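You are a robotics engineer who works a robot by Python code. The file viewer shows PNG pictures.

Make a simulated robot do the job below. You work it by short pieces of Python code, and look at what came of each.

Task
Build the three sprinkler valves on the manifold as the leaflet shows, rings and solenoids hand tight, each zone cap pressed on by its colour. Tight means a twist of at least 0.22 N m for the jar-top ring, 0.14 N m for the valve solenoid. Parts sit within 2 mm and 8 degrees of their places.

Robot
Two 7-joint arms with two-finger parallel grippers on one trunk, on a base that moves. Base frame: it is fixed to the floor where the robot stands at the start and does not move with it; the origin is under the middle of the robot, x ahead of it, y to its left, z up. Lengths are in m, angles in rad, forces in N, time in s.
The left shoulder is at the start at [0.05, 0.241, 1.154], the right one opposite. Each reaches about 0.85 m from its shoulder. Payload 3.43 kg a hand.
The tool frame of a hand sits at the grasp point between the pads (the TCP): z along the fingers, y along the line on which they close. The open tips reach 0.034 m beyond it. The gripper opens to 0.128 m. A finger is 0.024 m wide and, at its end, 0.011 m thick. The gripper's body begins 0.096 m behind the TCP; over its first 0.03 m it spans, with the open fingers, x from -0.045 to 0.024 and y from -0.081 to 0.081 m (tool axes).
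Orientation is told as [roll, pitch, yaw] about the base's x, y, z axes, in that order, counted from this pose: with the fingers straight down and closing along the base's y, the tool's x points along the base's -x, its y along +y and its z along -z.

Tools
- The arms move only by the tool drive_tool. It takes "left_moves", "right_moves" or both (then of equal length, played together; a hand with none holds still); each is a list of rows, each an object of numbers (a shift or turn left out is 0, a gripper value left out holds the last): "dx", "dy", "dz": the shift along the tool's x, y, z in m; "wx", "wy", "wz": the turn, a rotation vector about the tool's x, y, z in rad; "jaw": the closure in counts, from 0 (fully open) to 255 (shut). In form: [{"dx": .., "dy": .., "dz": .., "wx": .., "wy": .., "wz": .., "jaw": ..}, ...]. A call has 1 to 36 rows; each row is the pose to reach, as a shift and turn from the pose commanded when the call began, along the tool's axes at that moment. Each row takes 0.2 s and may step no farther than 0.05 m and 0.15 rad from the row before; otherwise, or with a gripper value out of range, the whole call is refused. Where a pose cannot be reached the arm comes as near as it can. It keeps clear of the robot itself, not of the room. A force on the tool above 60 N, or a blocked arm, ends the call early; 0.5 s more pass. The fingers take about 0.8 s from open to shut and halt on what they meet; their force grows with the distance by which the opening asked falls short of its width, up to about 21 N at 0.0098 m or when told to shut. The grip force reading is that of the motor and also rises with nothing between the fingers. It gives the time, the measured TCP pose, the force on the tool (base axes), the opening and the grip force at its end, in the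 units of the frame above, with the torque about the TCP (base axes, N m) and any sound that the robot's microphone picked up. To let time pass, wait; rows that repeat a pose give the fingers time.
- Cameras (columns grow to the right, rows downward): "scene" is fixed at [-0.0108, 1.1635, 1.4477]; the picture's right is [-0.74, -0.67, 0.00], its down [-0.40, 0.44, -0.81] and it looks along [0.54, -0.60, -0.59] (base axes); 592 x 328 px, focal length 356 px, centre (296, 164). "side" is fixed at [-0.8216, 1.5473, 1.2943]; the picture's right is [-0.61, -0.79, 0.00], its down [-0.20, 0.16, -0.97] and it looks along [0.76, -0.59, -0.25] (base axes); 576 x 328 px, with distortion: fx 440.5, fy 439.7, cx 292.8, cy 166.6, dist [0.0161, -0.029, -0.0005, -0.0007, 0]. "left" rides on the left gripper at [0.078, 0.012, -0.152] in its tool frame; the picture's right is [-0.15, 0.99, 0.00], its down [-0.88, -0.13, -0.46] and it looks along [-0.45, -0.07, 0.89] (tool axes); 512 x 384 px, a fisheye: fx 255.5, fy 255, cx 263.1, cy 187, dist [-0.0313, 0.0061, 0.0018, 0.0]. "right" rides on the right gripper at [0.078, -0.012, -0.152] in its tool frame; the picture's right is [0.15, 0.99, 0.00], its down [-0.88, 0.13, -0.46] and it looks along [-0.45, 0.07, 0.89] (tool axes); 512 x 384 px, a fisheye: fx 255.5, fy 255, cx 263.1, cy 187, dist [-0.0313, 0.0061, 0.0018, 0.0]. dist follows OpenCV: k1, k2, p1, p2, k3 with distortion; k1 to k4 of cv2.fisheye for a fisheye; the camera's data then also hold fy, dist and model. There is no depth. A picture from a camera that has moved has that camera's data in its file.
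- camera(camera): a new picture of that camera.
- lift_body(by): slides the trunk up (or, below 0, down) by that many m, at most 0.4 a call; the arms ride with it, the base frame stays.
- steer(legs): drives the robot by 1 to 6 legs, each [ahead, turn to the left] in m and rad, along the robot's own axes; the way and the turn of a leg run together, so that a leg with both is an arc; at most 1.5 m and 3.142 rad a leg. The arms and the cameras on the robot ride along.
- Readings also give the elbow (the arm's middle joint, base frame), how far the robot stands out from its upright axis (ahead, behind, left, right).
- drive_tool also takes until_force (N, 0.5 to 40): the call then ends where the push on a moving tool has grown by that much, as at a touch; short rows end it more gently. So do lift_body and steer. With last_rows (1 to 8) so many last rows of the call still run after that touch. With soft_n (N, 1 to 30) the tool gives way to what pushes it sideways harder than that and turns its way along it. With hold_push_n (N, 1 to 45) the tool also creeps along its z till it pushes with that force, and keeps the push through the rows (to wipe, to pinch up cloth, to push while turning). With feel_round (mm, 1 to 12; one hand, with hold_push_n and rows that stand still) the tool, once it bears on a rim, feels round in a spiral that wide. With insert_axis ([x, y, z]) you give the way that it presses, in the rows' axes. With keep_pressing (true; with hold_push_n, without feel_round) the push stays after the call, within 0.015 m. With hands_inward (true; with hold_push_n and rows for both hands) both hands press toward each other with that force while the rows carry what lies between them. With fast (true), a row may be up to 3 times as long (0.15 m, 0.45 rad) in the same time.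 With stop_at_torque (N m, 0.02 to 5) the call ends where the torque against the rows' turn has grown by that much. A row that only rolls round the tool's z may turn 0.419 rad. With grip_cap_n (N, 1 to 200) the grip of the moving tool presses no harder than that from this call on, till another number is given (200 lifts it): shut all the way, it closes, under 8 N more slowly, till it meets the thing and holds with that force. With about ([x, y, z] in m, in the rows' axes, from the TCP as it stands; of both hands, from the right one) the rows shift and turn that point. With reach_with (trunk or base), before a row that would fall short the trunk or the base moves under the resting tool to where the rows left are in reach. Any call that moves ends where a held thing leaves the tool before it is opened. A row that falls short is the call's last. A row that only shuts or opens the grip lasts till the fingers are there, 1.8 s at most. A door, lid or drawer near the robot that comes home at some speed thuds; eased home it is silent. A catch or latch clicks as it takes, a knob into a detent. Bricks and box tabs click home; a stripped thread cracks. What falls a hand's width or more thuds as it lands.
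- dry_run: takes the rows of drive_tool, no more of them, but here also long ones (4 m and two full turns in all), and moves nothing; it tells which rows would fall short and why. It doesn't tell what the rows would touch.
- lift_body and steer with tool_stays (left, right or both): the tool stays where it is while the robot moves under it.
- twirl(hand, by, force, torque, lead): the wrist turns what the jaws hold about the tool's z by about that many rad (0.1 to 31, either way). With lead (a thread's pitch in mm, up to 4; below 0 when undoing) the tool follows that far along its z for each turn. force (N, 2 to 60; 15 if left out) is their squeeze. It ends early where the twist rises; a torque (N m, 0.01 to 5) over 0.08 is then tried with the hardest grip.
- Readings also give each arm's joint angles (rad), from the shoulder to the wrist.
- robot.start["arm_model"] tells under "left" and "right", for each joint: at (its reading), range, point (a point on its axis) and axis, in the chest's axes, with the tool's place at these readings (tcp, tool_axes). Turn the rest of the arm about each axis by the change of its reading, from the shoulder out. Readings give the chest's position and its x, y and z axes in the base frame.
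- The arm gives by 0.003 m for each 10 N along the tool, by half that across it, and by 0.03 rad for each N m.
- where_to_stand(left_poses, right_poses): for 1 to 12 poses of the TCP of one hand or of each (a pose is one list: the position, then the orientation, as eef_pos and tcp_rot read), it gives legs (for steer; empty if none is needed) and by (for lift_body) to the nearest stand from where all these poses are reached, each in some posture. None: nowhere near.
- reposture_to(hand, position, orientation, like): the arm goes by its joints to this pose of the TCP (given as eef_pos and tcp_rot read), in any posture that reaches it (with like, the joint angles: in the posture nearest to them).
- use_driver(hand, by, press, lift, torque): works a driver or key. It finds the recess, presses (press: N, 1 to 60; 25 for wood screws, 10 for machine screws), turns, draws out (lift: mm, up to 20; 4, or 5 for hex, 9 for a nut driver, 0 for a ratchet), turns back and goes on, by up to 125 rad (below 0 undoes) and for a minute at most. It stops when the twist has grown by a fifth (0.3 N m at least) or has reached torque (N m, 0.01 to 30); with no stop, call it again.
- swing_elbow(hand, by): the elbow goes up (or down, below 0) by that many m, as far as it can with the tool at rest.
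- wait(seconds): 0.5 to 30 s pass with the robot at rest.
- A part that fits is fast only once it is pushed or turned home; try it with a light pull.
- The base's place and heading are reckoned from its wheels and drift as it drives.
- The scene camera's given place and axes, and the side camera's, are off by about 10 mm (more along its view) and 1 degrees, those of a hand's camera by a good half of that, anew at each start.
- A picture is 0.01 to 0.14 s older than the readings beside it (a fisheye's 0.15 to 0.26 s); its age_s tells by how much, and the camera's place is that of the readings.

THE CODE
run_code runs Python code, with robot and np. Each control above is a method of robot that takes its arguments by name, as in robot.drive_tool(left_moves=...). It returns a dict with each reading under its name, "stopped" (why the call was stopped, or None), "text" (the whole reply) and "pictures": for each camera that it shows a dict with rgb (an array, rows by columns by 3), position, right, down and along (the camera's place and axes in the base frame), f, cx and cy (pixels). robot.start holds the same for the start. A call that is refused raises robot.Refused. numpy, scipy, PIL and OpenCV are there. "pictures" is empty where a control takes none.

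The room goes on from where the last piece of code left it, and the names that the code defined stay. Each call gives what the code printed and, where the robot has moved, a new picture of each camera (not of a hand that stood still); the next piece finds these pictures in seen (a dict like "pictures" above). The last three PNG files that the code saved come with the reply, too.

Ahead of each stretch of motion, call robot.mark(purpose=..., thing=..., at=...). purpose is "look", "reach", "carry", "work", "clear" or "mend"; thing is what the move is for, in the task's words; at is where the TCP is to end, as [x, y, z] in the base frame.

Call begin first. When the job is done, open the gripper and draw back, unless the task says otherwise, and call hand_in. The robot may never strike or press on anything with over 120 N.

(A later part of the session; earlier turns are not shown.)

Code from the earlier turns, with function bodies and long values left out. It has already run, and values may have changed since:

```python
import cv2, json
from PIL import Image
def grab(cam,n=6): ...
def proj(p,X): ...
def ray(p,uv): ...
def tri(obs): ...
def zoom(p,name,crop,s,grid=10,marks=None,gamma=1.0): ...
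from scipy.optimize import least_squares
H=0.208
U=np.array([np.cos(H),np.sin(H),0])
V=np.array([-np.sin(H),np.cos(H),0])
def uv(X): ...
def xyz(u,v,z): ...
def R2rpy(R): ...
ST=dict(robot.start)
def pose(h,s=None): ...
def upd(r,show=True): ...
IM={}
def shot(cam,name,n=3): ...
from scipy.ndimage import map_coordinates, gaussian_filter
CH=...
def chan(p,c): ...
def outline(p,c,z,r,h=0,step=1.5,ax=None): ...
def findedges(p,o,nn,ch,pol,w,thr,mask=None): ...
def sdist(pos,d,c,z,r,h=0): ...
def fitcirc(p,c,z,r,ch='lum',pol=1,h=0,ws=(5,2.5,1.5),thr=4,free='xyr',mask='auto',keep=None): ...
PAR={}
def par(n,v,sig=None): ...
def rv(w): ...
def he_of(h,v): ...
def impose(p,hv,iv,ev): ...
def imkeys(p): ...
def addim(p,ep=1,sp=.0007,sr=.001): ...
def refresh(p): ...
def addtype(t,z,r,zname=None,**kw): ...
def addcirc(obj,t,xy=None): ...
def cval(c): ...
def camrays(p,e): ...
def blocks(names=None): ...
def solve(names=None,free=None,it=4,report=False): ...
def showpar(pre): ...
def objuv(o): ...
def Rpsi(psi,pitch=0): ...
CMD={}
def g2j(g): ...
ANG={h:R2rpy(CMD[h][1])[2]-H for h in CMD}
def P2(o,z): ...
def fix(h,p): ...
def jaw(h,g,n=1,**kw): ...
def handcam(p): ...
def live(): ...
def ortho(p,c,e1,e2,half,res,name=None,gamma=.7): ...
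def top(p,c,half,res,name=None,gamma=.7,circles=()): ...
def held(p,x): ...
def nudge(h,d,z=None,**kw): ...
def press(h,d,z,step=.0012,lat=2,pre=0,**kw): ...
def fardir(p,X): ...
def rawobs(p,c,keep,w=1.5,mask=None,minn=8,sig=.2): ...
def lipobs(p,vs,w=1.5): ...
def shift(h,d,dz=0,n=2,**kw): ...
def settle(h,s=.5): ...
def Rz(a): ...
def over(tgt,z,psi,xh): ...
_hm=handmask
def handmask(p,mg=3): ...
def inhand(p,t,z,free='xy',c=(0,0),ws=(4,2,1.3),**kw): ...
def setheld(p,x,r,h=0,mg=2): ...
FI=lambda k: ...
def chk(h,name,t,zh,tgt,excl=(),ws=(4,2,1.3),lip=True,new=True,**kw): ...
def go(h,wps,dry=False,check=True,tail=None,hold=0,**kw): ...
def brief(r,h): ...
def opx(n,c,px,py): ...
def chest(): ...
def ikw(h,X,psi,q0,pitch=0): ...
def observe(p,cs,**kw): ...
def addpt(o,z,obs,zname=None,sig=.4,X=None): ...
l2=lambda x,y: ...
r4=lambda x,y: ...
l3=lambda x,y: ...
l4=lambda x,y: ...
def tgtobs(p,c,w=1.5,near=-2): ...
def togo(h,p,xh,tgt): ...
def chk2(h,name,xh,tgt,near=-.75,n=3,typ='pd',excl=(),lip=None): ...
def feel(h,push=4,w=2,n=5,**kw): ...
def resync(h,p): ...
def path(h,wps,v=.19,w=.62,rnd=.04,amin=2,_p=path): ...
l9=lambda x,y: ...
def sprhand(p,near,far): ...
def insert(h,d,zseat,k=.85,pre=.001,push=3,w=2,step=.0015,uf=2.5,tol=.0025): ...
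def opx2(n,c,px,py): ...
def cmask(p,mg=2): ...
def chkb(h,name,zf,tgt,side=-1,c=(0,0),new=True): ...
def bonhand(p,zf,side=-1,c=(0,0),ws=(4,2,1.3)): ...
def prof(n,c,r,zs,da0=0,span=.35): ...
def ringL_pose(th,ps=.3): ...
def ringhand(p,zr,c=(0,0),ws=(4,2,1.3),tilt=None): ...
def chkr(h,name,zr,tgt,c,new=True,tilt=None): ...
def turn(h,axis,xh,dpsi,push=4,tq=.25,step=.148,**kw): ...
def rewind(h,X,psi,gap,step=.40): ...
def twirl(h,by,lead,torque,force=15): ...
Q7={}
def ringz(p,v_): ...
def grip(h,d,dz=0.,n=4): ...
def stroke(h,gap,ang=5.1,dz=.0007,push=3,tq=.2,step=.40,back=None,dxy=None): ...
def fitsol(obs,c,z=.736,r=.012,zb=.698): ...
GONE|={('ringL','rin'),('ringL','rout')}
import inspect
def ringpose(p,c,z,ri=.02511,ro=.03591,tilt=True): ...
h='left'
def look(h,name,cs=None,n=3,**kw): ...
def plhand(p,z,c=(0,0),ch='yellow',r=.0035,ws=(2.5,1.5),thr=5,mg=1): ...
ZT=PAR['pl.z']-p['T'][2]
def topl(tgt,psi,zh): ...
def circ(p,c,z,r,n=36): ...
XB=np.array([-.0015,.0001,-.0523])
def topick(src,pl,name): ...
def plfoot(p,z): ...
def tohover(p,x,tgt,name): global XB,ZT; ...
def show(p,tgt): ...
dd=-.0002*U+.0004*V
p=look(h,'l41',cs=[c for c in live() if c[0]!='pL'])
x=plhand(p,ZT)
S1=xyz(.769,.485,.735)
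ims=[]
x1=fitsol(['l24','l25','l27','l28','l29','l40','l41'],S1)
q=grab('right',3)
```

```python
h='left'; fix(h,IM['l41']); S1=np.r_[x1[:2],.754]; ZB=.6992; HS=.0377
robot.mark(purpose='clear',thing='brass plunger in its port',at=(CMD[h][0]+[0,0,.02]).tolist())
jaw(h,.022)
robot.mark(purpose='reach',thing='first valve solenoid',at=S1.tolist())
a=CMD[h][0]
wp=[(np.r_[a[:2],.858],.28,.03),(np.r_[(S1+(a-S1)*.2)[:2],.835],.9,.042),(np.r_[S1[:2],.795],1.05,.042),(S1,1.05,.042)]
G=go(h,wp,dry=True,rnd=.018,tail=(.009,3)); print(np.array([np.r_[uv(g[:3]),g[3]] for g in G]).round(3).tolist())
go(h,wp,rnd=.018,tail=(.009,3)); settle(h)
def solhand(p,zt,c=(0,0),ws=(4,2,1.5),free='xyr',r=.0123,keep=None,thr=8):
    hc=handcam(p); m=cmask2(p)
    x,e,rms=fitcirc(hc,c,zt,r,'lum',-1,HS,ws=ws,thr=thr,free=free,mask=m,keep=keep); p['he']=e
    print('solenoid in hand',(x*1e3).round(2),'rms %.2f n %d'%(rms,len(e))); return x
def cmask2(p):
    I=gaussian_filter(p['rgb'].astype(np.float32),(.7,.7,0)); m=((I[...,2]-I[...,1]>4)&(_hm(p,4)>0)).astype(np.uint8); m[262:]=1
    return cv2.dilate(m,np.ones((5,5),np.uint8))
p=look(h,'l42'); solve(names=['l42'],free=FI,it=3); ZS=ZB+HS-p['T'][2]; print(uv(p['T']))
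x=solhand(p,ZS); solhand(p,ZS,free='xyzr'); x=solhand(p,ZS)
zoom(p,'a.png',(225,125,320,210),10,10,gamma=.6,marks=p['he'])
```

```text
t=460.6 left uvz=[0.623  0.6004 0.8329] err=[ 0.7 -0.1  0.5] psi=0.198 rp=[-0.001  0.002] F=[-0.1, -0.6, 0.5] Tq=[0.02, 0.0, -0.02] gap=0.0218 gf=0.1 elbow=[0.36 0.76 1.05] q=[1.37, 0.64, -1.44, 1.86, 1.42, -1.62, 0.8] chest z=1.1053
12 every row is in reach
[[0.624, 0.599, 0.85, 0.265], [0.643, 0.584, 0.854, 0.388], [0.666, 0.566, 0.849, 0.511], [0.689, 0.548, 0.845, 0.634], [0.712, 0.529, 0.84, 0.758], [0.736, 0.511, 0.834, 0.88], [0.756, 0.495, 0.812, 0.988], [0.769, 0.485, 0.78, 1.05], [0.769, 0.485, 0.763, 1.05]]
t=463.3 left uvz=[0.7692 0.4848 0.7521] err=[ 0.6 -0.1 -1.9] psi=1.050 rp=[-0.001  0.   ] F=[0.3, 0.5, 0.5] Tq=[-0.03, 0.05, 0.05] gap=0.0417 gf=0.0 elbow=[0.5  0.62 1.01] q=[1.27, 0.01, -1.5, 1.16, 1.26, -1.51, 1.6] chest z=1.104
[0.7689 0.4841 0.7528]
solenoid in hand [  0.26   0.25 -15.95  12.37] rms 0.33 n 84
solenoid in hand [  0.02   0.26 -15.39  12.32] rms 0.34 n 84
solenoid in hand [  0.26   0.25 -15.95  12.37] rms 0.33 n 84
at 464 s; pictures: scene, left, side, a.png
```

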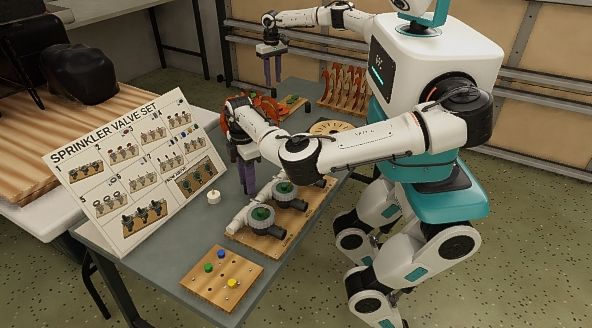

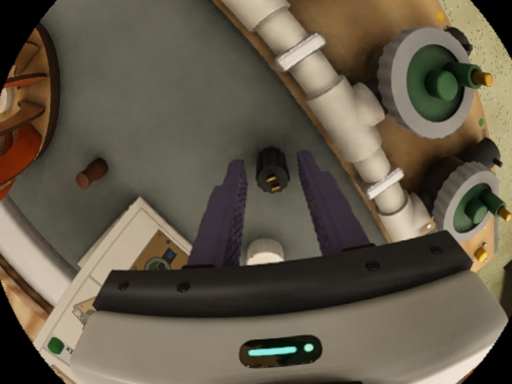

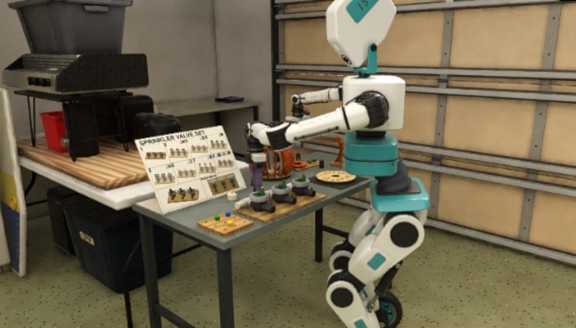

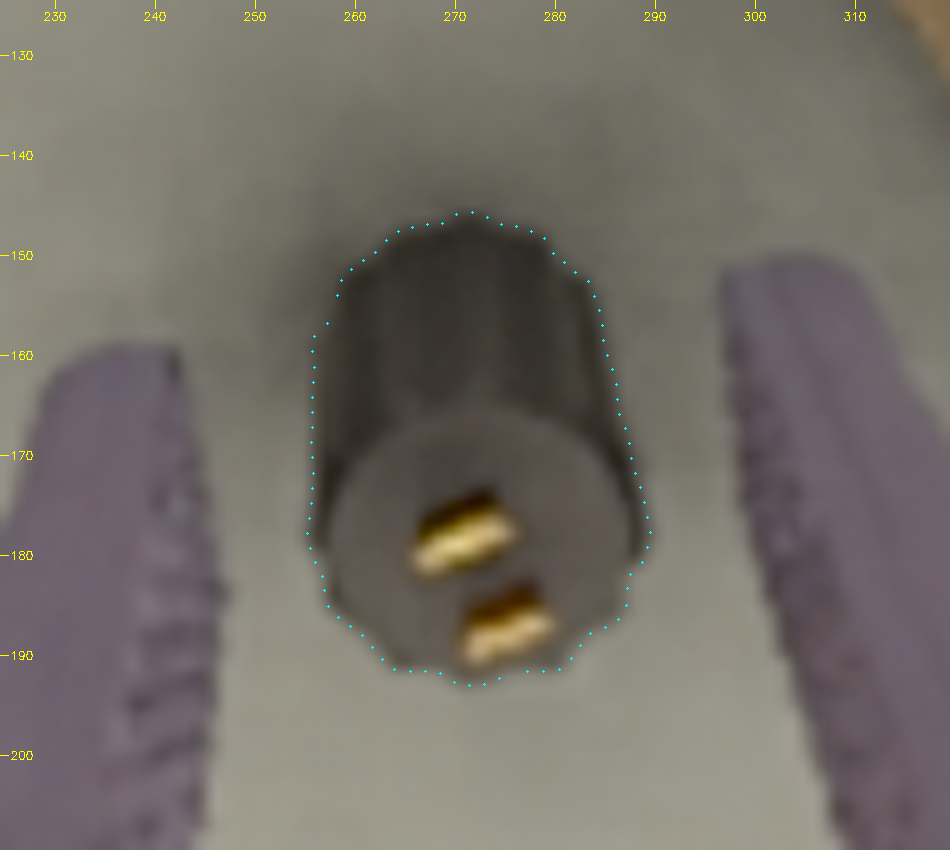

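```python
jaw(h,None); settle(h)
q=shot(h,'l43',3); addim(q); x=solhand(q,ZS,x[:2],ws=(2,1.5),free='xy',r=x[3]); zoom(q,'b.png',(225,125,320,210),10,10,gamma=.6,marks=q['he'])
XS=np.array([x[0],0.,ZS-HS]); psi=1.88
tg=over('pL',.803-XS[2]+.003,psi,XS); a=CMD[h][0].copy()
robot.mark(purpose='carry',thing='valve solenoid to the left valve port',at=over('pL',.845,psi,XS).tolist())
wp=[(np.r_[a[:2],.79],1.08,None),(np.r_[(a+(tg-a)*.45)[:2],.875],1.5,None),(np.r_[(a+(tg-a)*.97)[:2],.884],psi,None),(tg,psi,None)]
G=go(h,wp,dry=True,rnd=.018,tail=(.012,4)); print(np.array([np.r_[uv(g[:3]),g[3]] for g in G]).round(3).tolist())
go(h,wp,rnd=.018,tail=(.012,4)); settle(h)
p=look(h,'l44'); solve(names=['l44'],free=FI,it=3); d=togo(h,p,XS,'pL'); x2=solhand(p,ZS,x[:2],ws=(2,1.5),free='xy',r=x[3])
zoom(p,'a.png',(225,115,320,200),10,10,gamma=.6,marks=np.vstack([p['he'],circ(p,P2('pL',0),PAR['ph.z'],.0075),circ(p,P2('pL',0),.803,.0035,16)]))
```

```text
t=464.8 left uvz=[0.7691 0.4848 0.7521] err=[ 0.5 -0.1 -1.9] psi=1.050 rp=[-0.001  0.   ] F=[0.1, 0.6, 0.0] Tq=[-0.03, 0.01, -0.04] gap=0.0243 gf=20.8 elbow=[0.5  0.62 1.01] q=[1.27, 0.01, -1.5, 1.16, 1.26, -1.51, 1.6] chest z=1.104
solenoid in hand [  0.22  -0.02 -15.95  12.37] rms 0.35 n 46
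13 every row is in reach
[[0.769, 0.485, 0.774, 1.067], [0.758, 0.494, 0.804, 1.149], [0.739, 0.508, 0.828, 1.269], [0.72, 0.523, 0.853, 1.39], [0.701, 0.539, 0.873, 1.51], [0.677, 0.558, 0.878, 1.63], [0.653, 0.577, 0.881, 1.75], [0.63, 0.595, 0.881, 1.86], [0.623, 0.601, 0.872, 1.88]]
t=468.2 left uvz=[0.6221 0.602  0.8583] err=[-0.5  1.3 -1.3] psi=1.878 rp=[0.002 0.002] F=[0.1, -0.4, -0.7] Tq=[0.0, 0.02, 0.01] gap=0.0243 gf=20.9 elbow=[0.37 0.76 1.05] q=[1.34, 0.63, -1.31, 1.86, 1.43, -1.74, 2.48] chest z=1.1029
l44 ['dotY.dotY', 'dotG.dotG', 'vM.tin', 'vL.tin'] 
 TCP [0.6236 0.6009 0.8597] true-cmd [1.  0.3 0. ] rp [0.0024 0.0029] z 0.8060 to go (u,v) mm [-0.93 -0.09]
solenoid in hand [  0.12   0.03 -15.95  12.37] rms 0.57 n 45
at 469 s; pictures: scene, left, side, b.png, a.png
```

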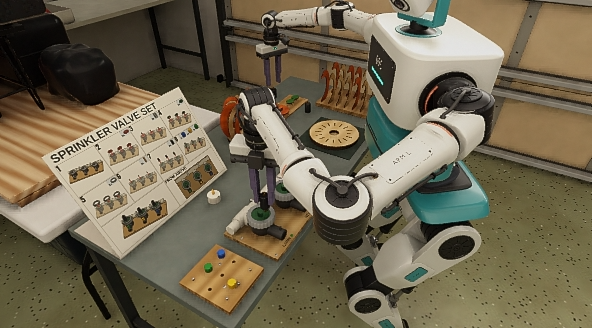

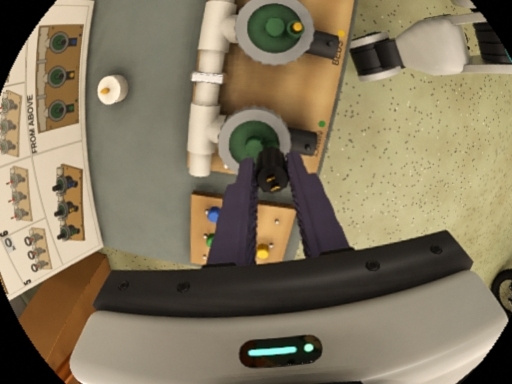

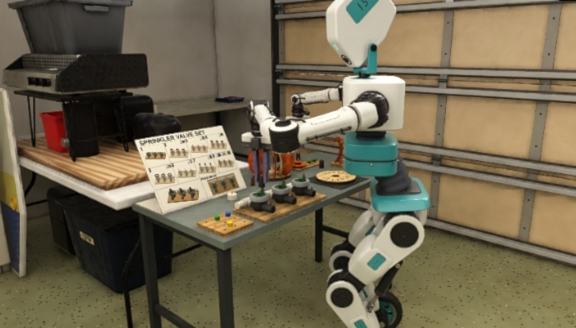

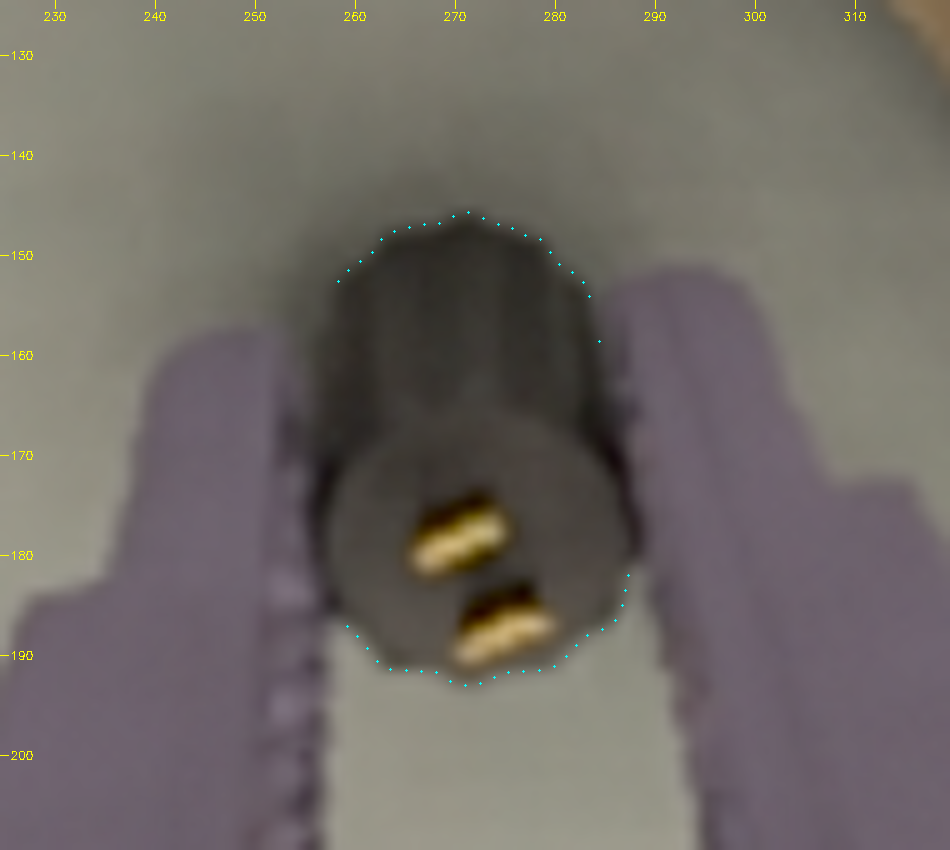

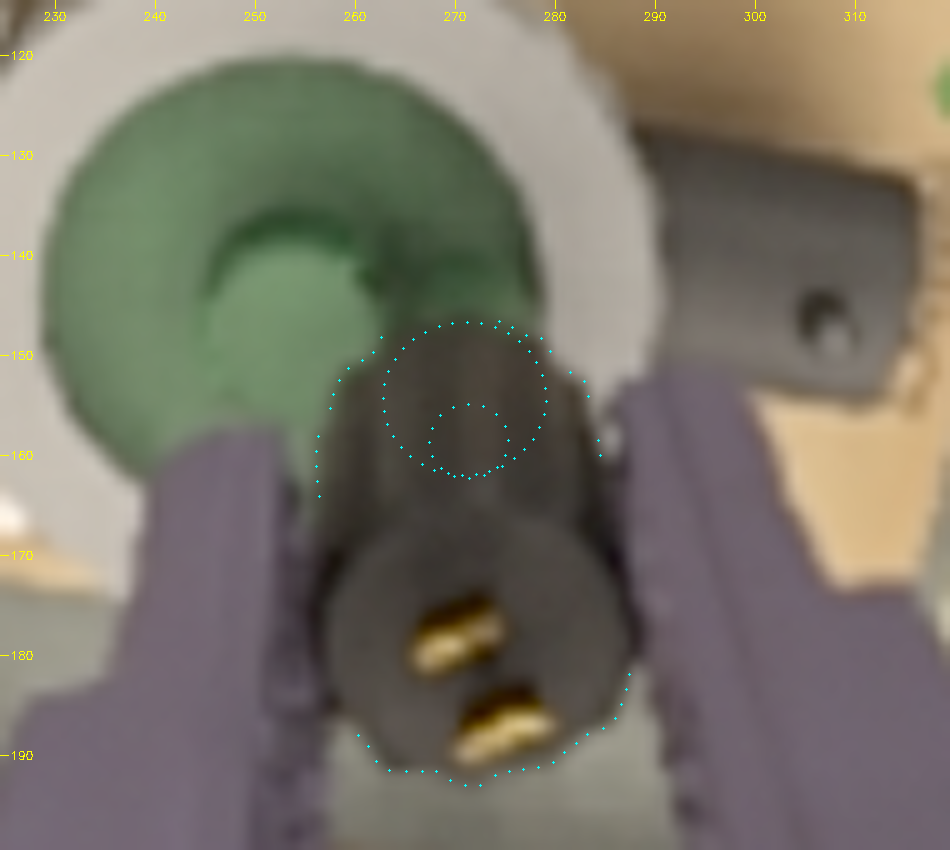

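```python
fix(h,p); press(h,d*.8,.836,lat=1,pre=.001,step=.002,until_force=2.5); settle(h)
p=look(h,'l45'); solve(names=['l45'],free=FI,it=3); d=togo(h,p,XS,'pL'); x2=solhand(p,ZS,x[:2],ws=(2,1.5),free='xy',r=x[3]); print(ST['left_mean force'])
zoom(p,'a.png',(225,115,320,200),10,10,gamma=.6,marks=np.vstack([p['he'],circ(p,P2('pL',0),PAR['ph.z'],.0075)]))
```

```text
t=471.3 left uvz=[0.6216 0.6022 0.8425] err=[-1.3  1.4  6.5] psi=1.878 rp=[0.001 0.002] F=[0.4, -1.0, -0.3] Tq=[0.03, -0.05, 0.0] gap=0.0243 gf=21.2 elbow=[0.36 0.75 1.04] q=[1.31, 0.64, -1.33, 1.86, 1.4, -1.71, 2.48] chest z=1.1028
    ["stopped in row 11 (left hand): the force on the tool changed by as much as was asked; the commanded pose now lies on the row's line, as far along as the tool got"]
l45 ['dotY.dotY', 'dotG.dotG', 'vM.tin', 'vL.tin'] 
 TCP [0.6225 0.6008 0.8438] true-cmd [-0.3 -0.   1.3] rp [0.002  0.0032] z 0.7902 to go (u,v) mm [0.13 0.02]
solenoid in hand [  0.13   0.07 -15.95  12.37] rms 0.54 n 45
[-0.12, 0.15, 0.02]
at 472 s; pictures: scene, left, side, a.png
```

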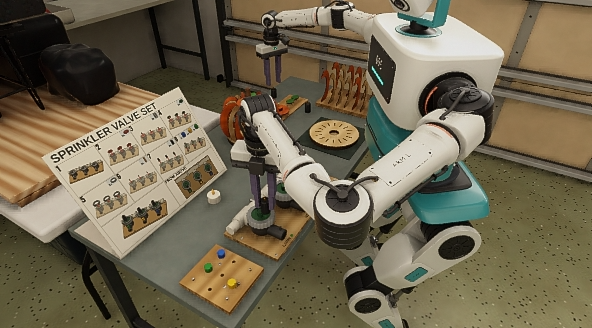

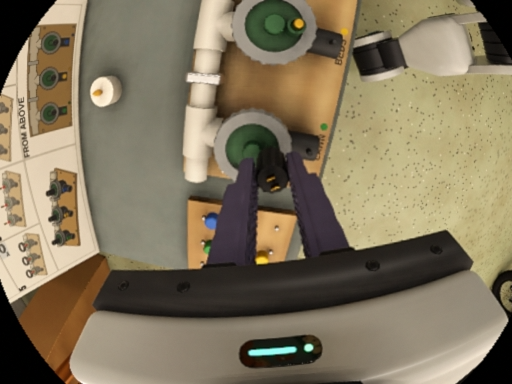

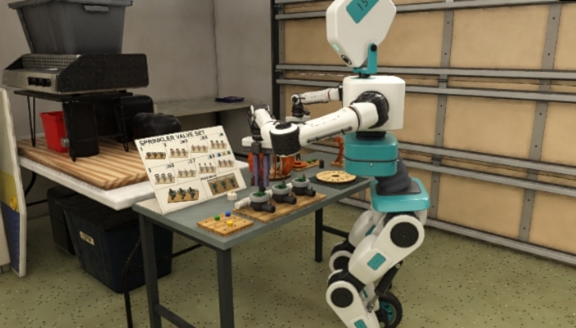

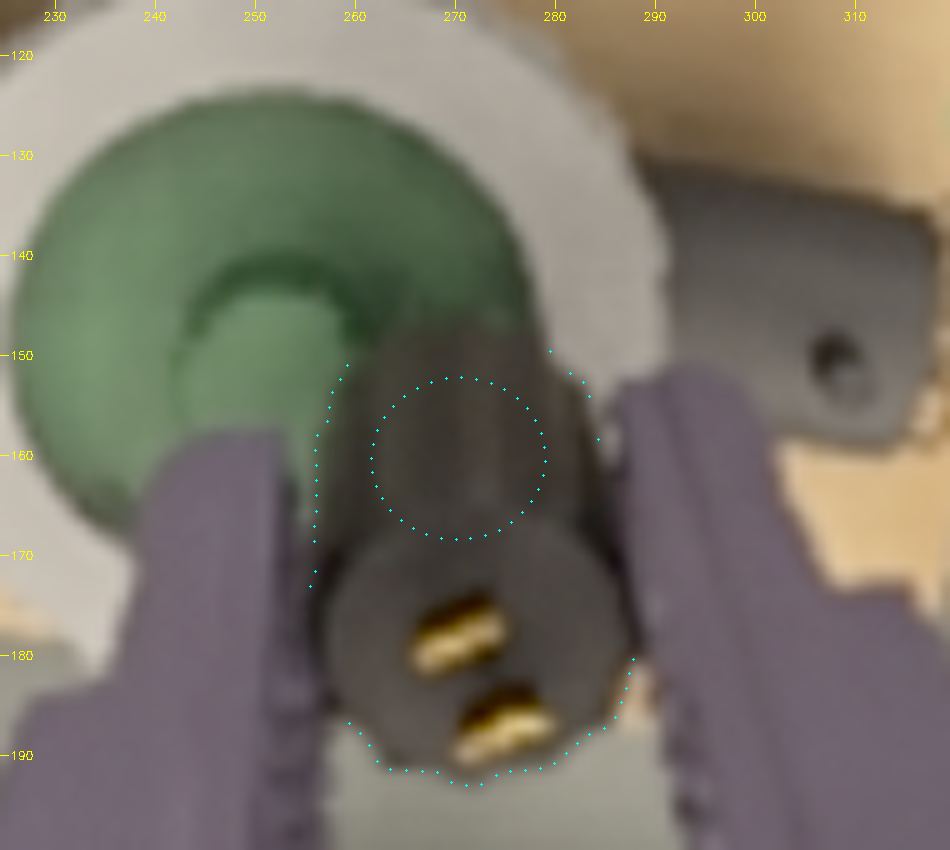

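```python
def roll(h,ang,push=4,tq=.1,step=.3):
    n=int(np.ceil(ang/step)); rows=[{'wz':float(ang*(i+1)/n)} for i in range(n)]
    t=robot.dry_run(**{h+'_moves':rows})['text']; assert 'every row' in t,t
    r=upd(robot.drive_tool(**{h+'_moves':rows},hold_push_n=push,stop_at_torque=tq),False)
    t,R=pose(h); a=R2rpy(R)[2]-H; a+=2*np.pi*np.round((ANG[h]-ang/2-a)/(2*np.pi)); ANG[h]=a if r['stopped'] else ANG[h]-ang; CMD[h]=[t,Rpsi(ANG[h])]; brief(r,h); return r
robot.mark(purpose='work',thing='valve solenoid on the left valve (screw down)',at=over('pL',.837,psi,XS).tolist())
r=roll(h,5.0); settle(h)
p=look(h,'l46'); solve(names=['l46'],free=FI,it=3); d=togo(h,p,XS,'pL'); x2=solhand(p,ZS,x[:2],ws=(2,1.5),free='xy',r=x[3]); print(ST['left_mean force'])
zoom(p,'a.png',(225,115,320,200),10,10,gamma=.6,marks=np.vstack([p['he'],circ(p,P2('pL',0),PAR['ph.z'],.0075)]))
```

```text
t=475.7 left uvz=[0.6215 0.6011 0.8421] err=[0. 0. 0.] psi=-3.122 rp=[-0.003  0.001] F=[-0.2, -0.1, 3.3] Tq=[0.0, 0.0, -0.02] gap=0.0243 gf=20.7 elbow=[0.36 0.76 1.06] q=[1.4, 0.65, -1.44, 1.87, 1.44, -1.64, -2.51] chest z=1.1029
l46 ['vR.tin', 'vM.tin', 'vL.tin'] 
 TCP [0.6228 0.601  0.842 ] true-cmd [ 1.3 -0.1 -0.1] rp [-0.0014 -0.0013] z 0.7883 to go (u,v) mm [ 0.05 -0.22]
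solenoid in hand [ -0.01   0.23 -15.95  12.37] rms 0.51 n 40
[-0.54, -0.55, 2.86]
at 476 s; pictures: scene, left, side, a.png
```

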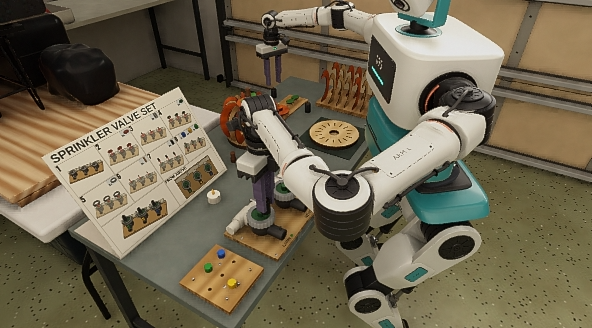

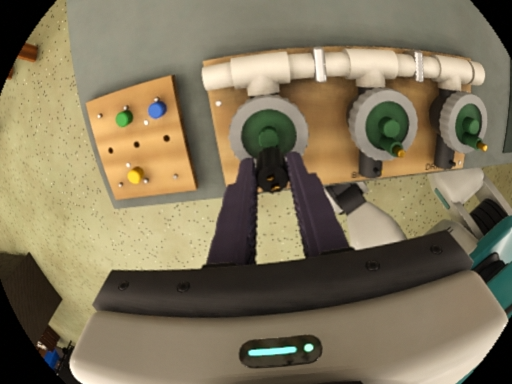

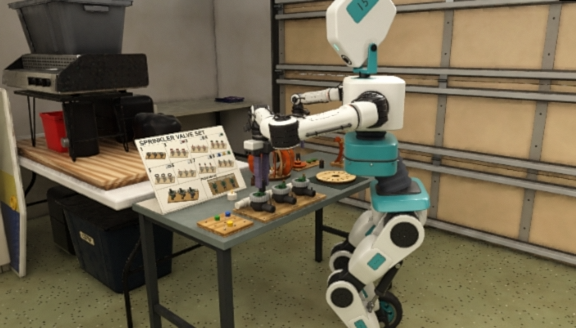

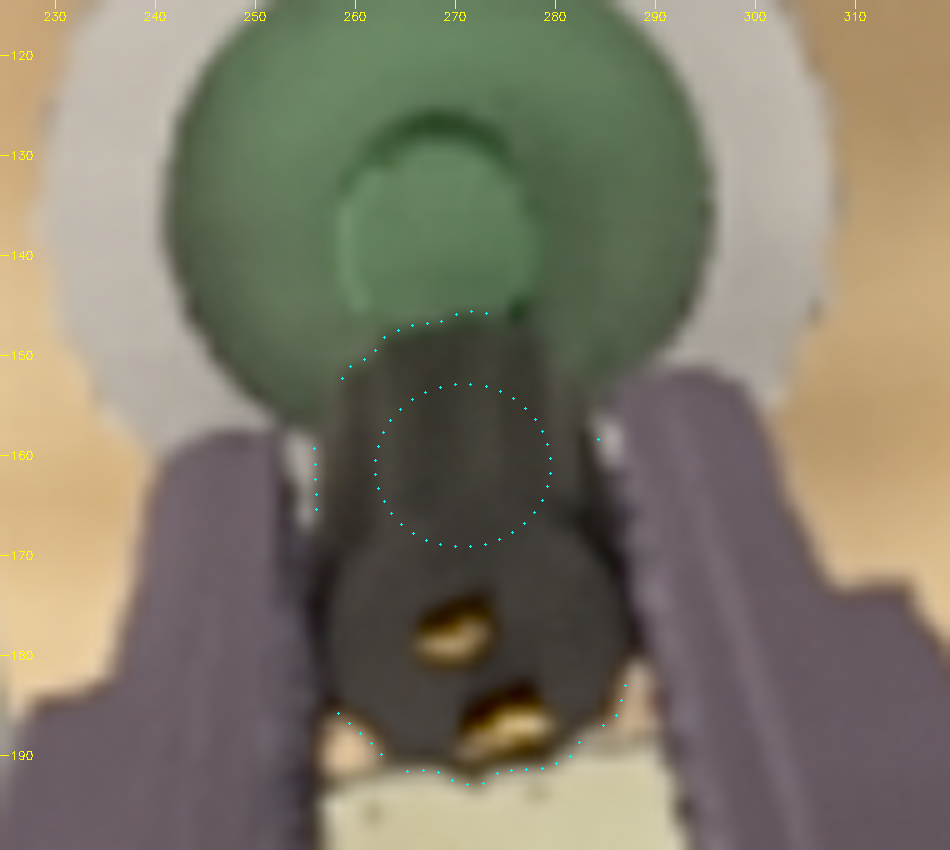

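```python
Q7[h]=ST[h+'_joint angles'][6]; r=twirl(h,20,2.0,.20); settle(h)
p=look(h,'l47'); solve(names=['l47'],free=FI,it=3); d=togo(h,p,XS,'pL')
def solz(p,tgt,z=.822,ws=(4,2,1.5)):
    x,e,rms=fitcirc(p,P2(tgt,0),z,.0123,'lum',-1,HS,ws=ws,thr=8,free='z',mask=cmask2(p)); p['he']=e; print(tgt,'solenoid top %.4f bottom %.4f rms %.2f n %d'%(x[2],x[2]-HS,rms,len(e))); return x
solz(p,'pL')
zoom(p,'a.png',(225,115,320,200),10,10,gamma=.6,marks=p['he'])
```

```text
t=540.6 left uvz=[0.6211 0.6008 0.84  ] err=[0. 0. 0.] psi=-0.722 rp=[-0.002  0.005] F=[-0.8, -0.3, 0.7] Tq=[0.05, -0.02, -0.01] gap=0.039 gf=0.0 elbow=[0.37 0.73 0.98] q=[1.06, 0.54, -1.02, 1.86, 1.21, -1.93, -0.19] chest z=1.1029
    ['fingers rolled: 13.998', 'strokes: 7', 'stopped: the twist at the wrist rose to the torque asked for']
{'left_mean force': [-0.02, -0.14, -0.13], 'right_mean force': [-0.37, 0.24, -0.11], 'fingers rolled': 13.998, 'strokes': 7}
l47 ['dotB.dotB', 'dotY.dotY', 'dotG.dotG', 'vL.tin'] 
 TCP [0.6227 0.6012 0.8401] true-cmd [1.6 0.4 0.1] rp [-0.0032  0.0049] z 0.7865 to go (u,v) mm [-0.01 -0.25]
pL solenoid top 0.8223 bottom 0.7846 rms 0.65 n 53
at 541 s; pictures: scene, left, side, a.png
```

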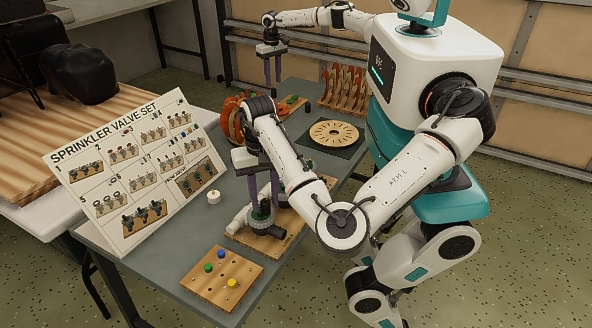

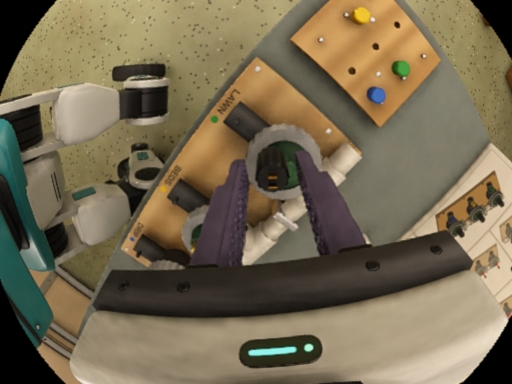

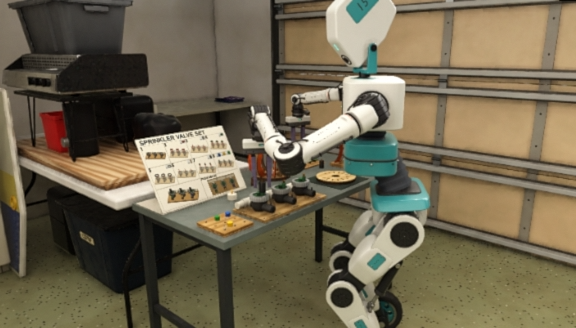

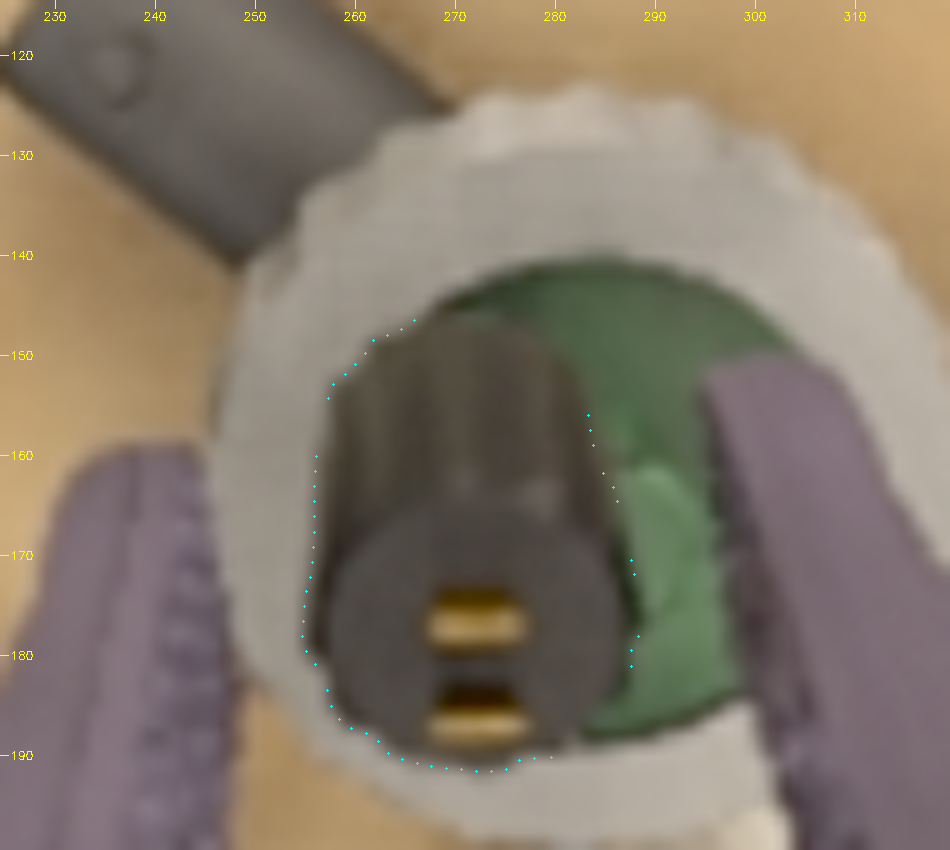

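```python
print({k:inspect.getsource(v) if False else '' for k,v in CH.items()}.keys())
print([k for k in PAR if 'cap' in k.lower() and not k.startswith(('l','r'))])
names=['l26','l27','l28','l29','l30','l36','l37','l38','l39','l40','l41','l44','l46','l47']
def fitcyl(obs,c,z,r,zb,ch,pol=1,thr=8,ws=(4,2,1.3),zsig=.001,maskf=cmask2):
    x=np.r_[c[:2],z,r,zb]
    for w in ws:
        D=[]
        for n in obs:
            q=IM[n]; cc=proj(q,x[:3])[0]
            if not(15<cc[0]<497 and 10<cc[1]<250) or np.hypot(cc[0]-263,cc[1]-187)>235: continue
            o,nn=outline(q,x[:2],x[2],x[3],x[2]-x[4]); e,nn=findedges(q,o,nn,ch,pol,w,thr,maskf(q))
            if len(e)>.6*len(o): D.append((q,ray(q,e),np.linalg.norm(x[:3]-q['position'])/255))
        f=lambda y:np.r_[np.concatenate([sdist(q['position'],d,y[:2],y[2],y[3],y[2]-y[4])/s for q,d,s in D]),(y[4]-zb)/zsig]
        s=least_squares(f,x,loss='cauchy',f_scale=.5,x_scale=1e-3); x=s.x
    print(uv(x[:3]),'r %.4f zb %.4f'%(x[3],x[4]),'rms %.2f'%(1.48*np.median(np.abs(s.fun))),[q['name'] for q,_,_ in D]); return x
CH['b2']=lambda I:I[...,2]-I[...,0]; CH['g2']=lambda I:I[...,1]-I[...,0]; CH['y2']=lambda I:(I[...,0]+I[...,1]-2*I[...,2])/(I.sum(-1)+20)*200
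CAP={}
CAP['B']=fitcyl(names,xyz(.677,.724,0),.725,.0085,.7117,'b2',maskf=lambda q:_hm(q,1))
CAP['G']=fitcyl(names,xyz(.677,.772,0),.725,.0085,.7117,'g2')
CAP['Y']=fitcyl(names,xyz(.6015,.779,0),.725,.0085,.7117,'y2')
ims=[]
for n in ['l26','l29','l36','l46']:
    q=IM[n]; row=[]
    for k in 'BGY':
        x=CAP[k]; c=proj(q,x[:3]-[0,0,.006])[0]; x0,y0=int(c[0]-20),int(c[1]-18); row.append(zoom(q,None,(x0,y0,x0+40,y0+36),7,0,gamma=.8,marks=outline(q,x[:2],x[2],x[3],x[2]-x[4],step=3)[0]))
    ims.append(np.hstack(row))
Image.fromarray(np.vstack(ims)).save('a.png')
```

```text
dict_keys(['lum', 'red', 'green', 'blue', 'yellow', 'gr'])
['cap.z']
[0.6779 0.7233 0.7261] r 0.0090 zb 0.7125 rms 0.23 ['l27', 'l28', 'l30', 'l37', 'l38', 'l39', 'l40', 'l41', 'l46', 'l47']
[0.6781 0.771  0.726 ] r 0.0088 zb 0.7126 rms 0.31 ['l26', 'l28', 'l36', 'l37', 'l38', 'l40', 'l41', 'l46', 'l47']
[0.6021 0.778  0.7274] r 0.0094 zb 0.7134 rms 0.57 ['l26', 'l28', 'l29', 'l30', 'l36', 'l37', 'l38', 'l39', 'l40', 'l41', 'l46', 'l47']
at 541 s; pictures: a.png
```

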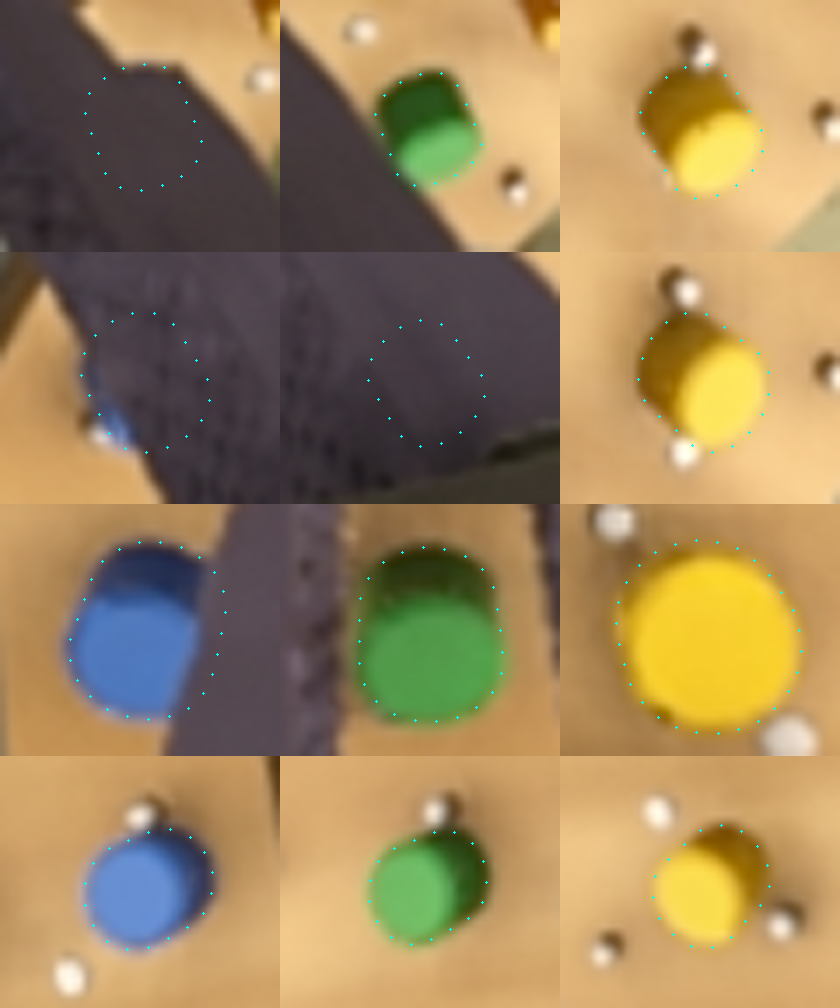

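```python
PIN={k:P2('v'+k,.752)+(P2('p'+k,0)-P2('v'+k,0))/np.linalg.norm((P2('p'+k,0)-P2('v'+k,0)))*.0603 for k in 'RML'}
for k in 'RML': print(k,uv(PIN[k]))
def pinview(k,names,file,s=9,half=14,gamma=.5,marks=True):
    ims=[]
    for n in names:
        q=IM[n]; c=proj(q,PIN[k]-[0,0,.004])[0]; x0,y0=int(c[0]-half),int(c[1]-half)
        if not(0<=x0<480 and 0<=y0<250): continue
        im=zoom(q,None,(x0,y0,x0+2*half,y0+2*half),s,5,gamma=gamma,marks=proj(q,PIN[k]) if marks else None); cv2.putText(im,n,(im.shape[1]-50,im.shape[0]-8),0,.6,(255,0,0),2); ims.append(im)
    while len(ims)%5: ims.append(0*ims[0])
    Image.fromarray(np.vstack([np.hstack(ims[i:i+5]) for i in range(0,len(ims),5)])).save(file)
pinview('L',['l24','l25','l26','l29','l30','l36','l37','l38','l40','l41','l44','l45','l47','l32','l35'],'a.png')
pinview('M',['l24','l25','l26','l27','l29','l30','l32','l35','l37','l38','l40','l41','l44','l45','l46'],'b.png')
```

```text
R [0.5777 0.3653 0.752 ]
M [0.5784 0.4843 0.752 ]
L [0.5793 0.6022 0.752 ]
at 541 s; pictures: a.png, b.png
```

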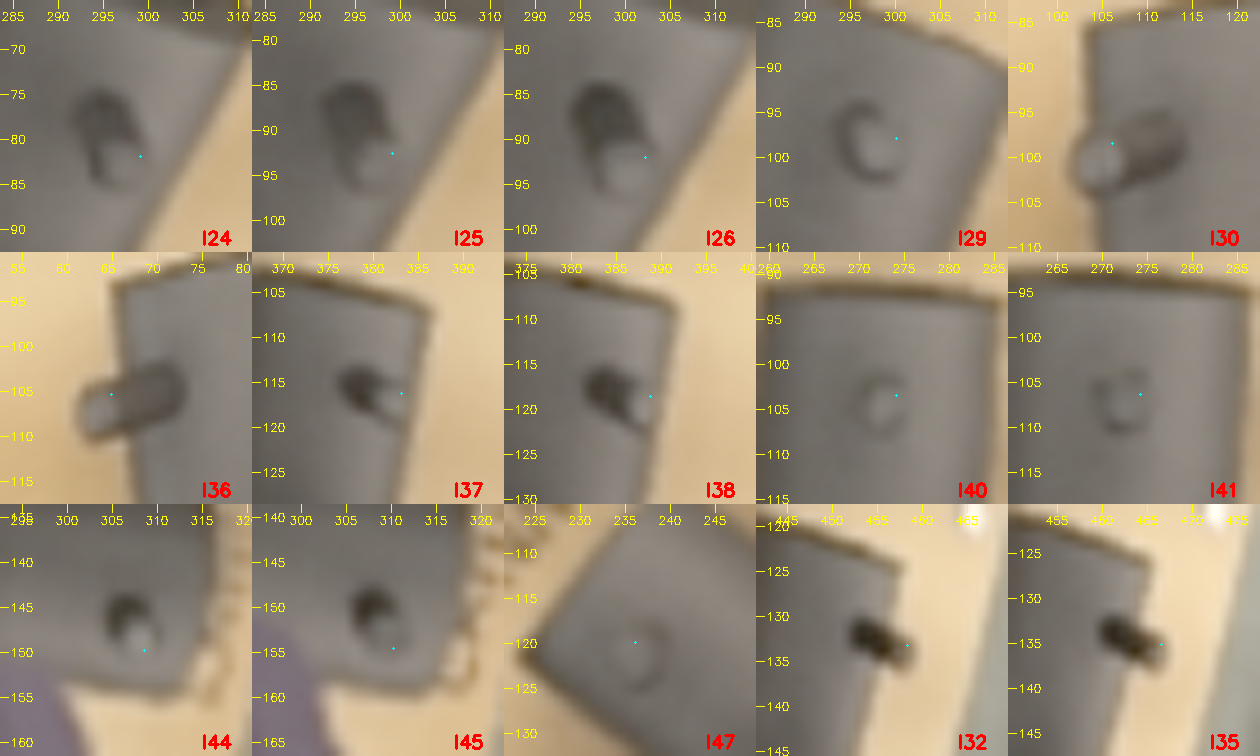

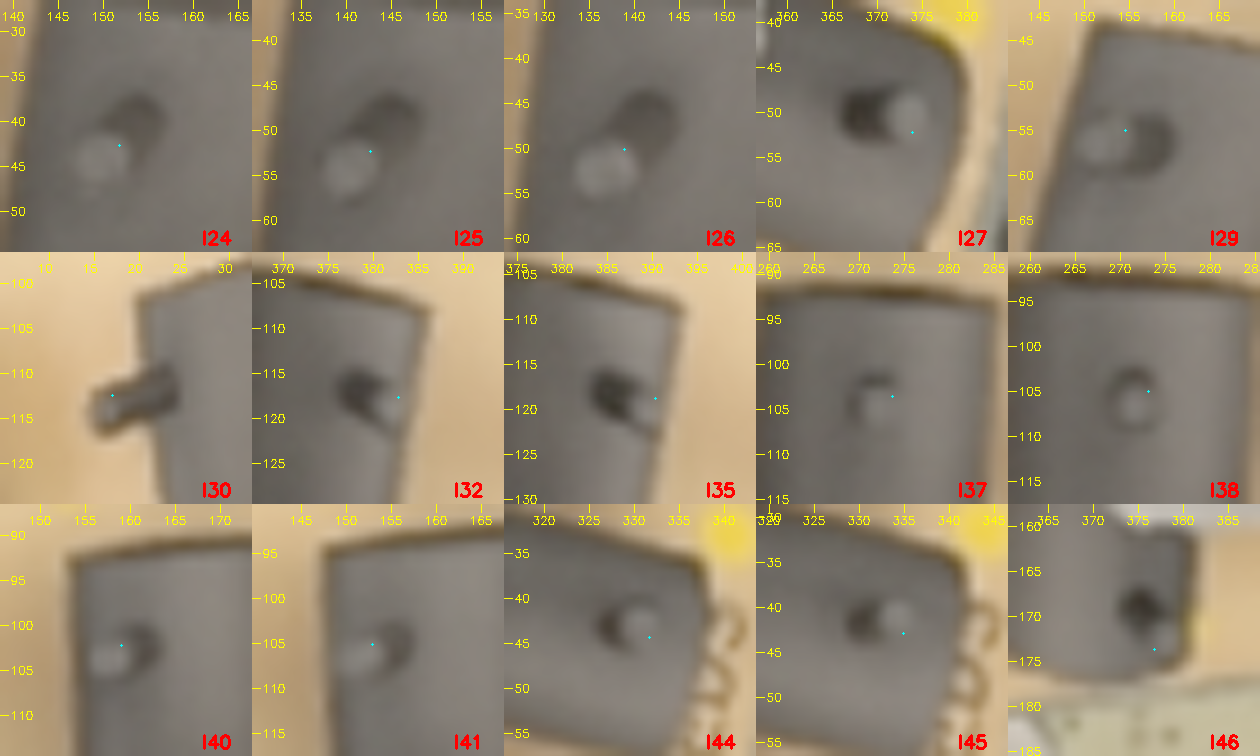

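```python
offL={'l25':(-17,16),'l26':(-19,14),'l29':(-18,10),'l30':(-12,20),'l36':(-13,19),'l37':(-9,10),'l40':(-14,13),'l41':(-15,12),'l44':(-5,-15),'l45':(-6,-15),'l47':(1,18),'l32':(-7,8),'l35':(-8,11)}
offM={'l24':(-17,14),'l25':(-20,17),'l26':(-18,22),'l27':(-8,-17),'l29':(-19,13),'l30':(-7,16),'l32':(-8,10),'l35':(-9,10),'l37':(-15,10),'l38':(-14,14),'l40':(-11,14),'l41':(-10,12),'l44':(-10,-15),'l45':(-8,-16),'l46':(9,-12)}
for k,off in(('L',offL),('M',offM)):
    ob=[(IM[n],proj(IM[n],PIN[k])[0]+np.array(o)/9) for n,o in off.items()]; X,res=tri(ob); print(k,uv(X),'rel valve',(uv(X-P2('v'+k,0))*1e3).round(2),res); PIN[k]=X
rel=np.mean([PIN[k]-P2('v'+k,0) for k in 'LM'],0); PIN['R']=P2('vR',0)+rel; print(uv(PIN['R']))
pinview('R',['l24','l25','l26','l29','l32','l33','l34','l35','l37','l38','l40','l41','l46','l47','r30','r31','r32','r33','r34','r35','r36','r37'],'a.png')
pinview('L',['l24','l25','l26','l29','l30','l36','l37','l38','l40','l41','l44','l45','l47','l32','l35'],'b.png')
```

```text
L [0.5807 0.6007 0.7525] rel valve [-58.89   0.37 752.52] [[-0.4, -0.6], [-0.3, -0.3], [-0.3, -0.0], [-0.4, -0.1], [0.1, -0.1], [-0.1, 0.0], [0.0, -0.1], [0.1, 0.1], [-0.3, 0.4], [-0.2, 0.3], [0.0, 0.1], [0.1, 0.1], [0.2, -0.2]]
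M [0.5798 0.483  0.7524] rel valve [-58.85   0.34 752.43] [[-0.2, 0.1], [0.1, -0.1], [-0.2, -0.6], [-0.0, -0.1], [0.0, -0.0], [0.0, -0.1], [-0.2, 0.1], [-0.1, 0.2], [0.3, 0.3], [0.1, -0.1], [0.0, -0.1], [-0.1, 0.2], [0.1, 0.2], [-0.2, 0.2], [0.2, 0.2]]
[0.5791 0.3653 0.7525]
at 541 s; pictures: a.png, b.png
```

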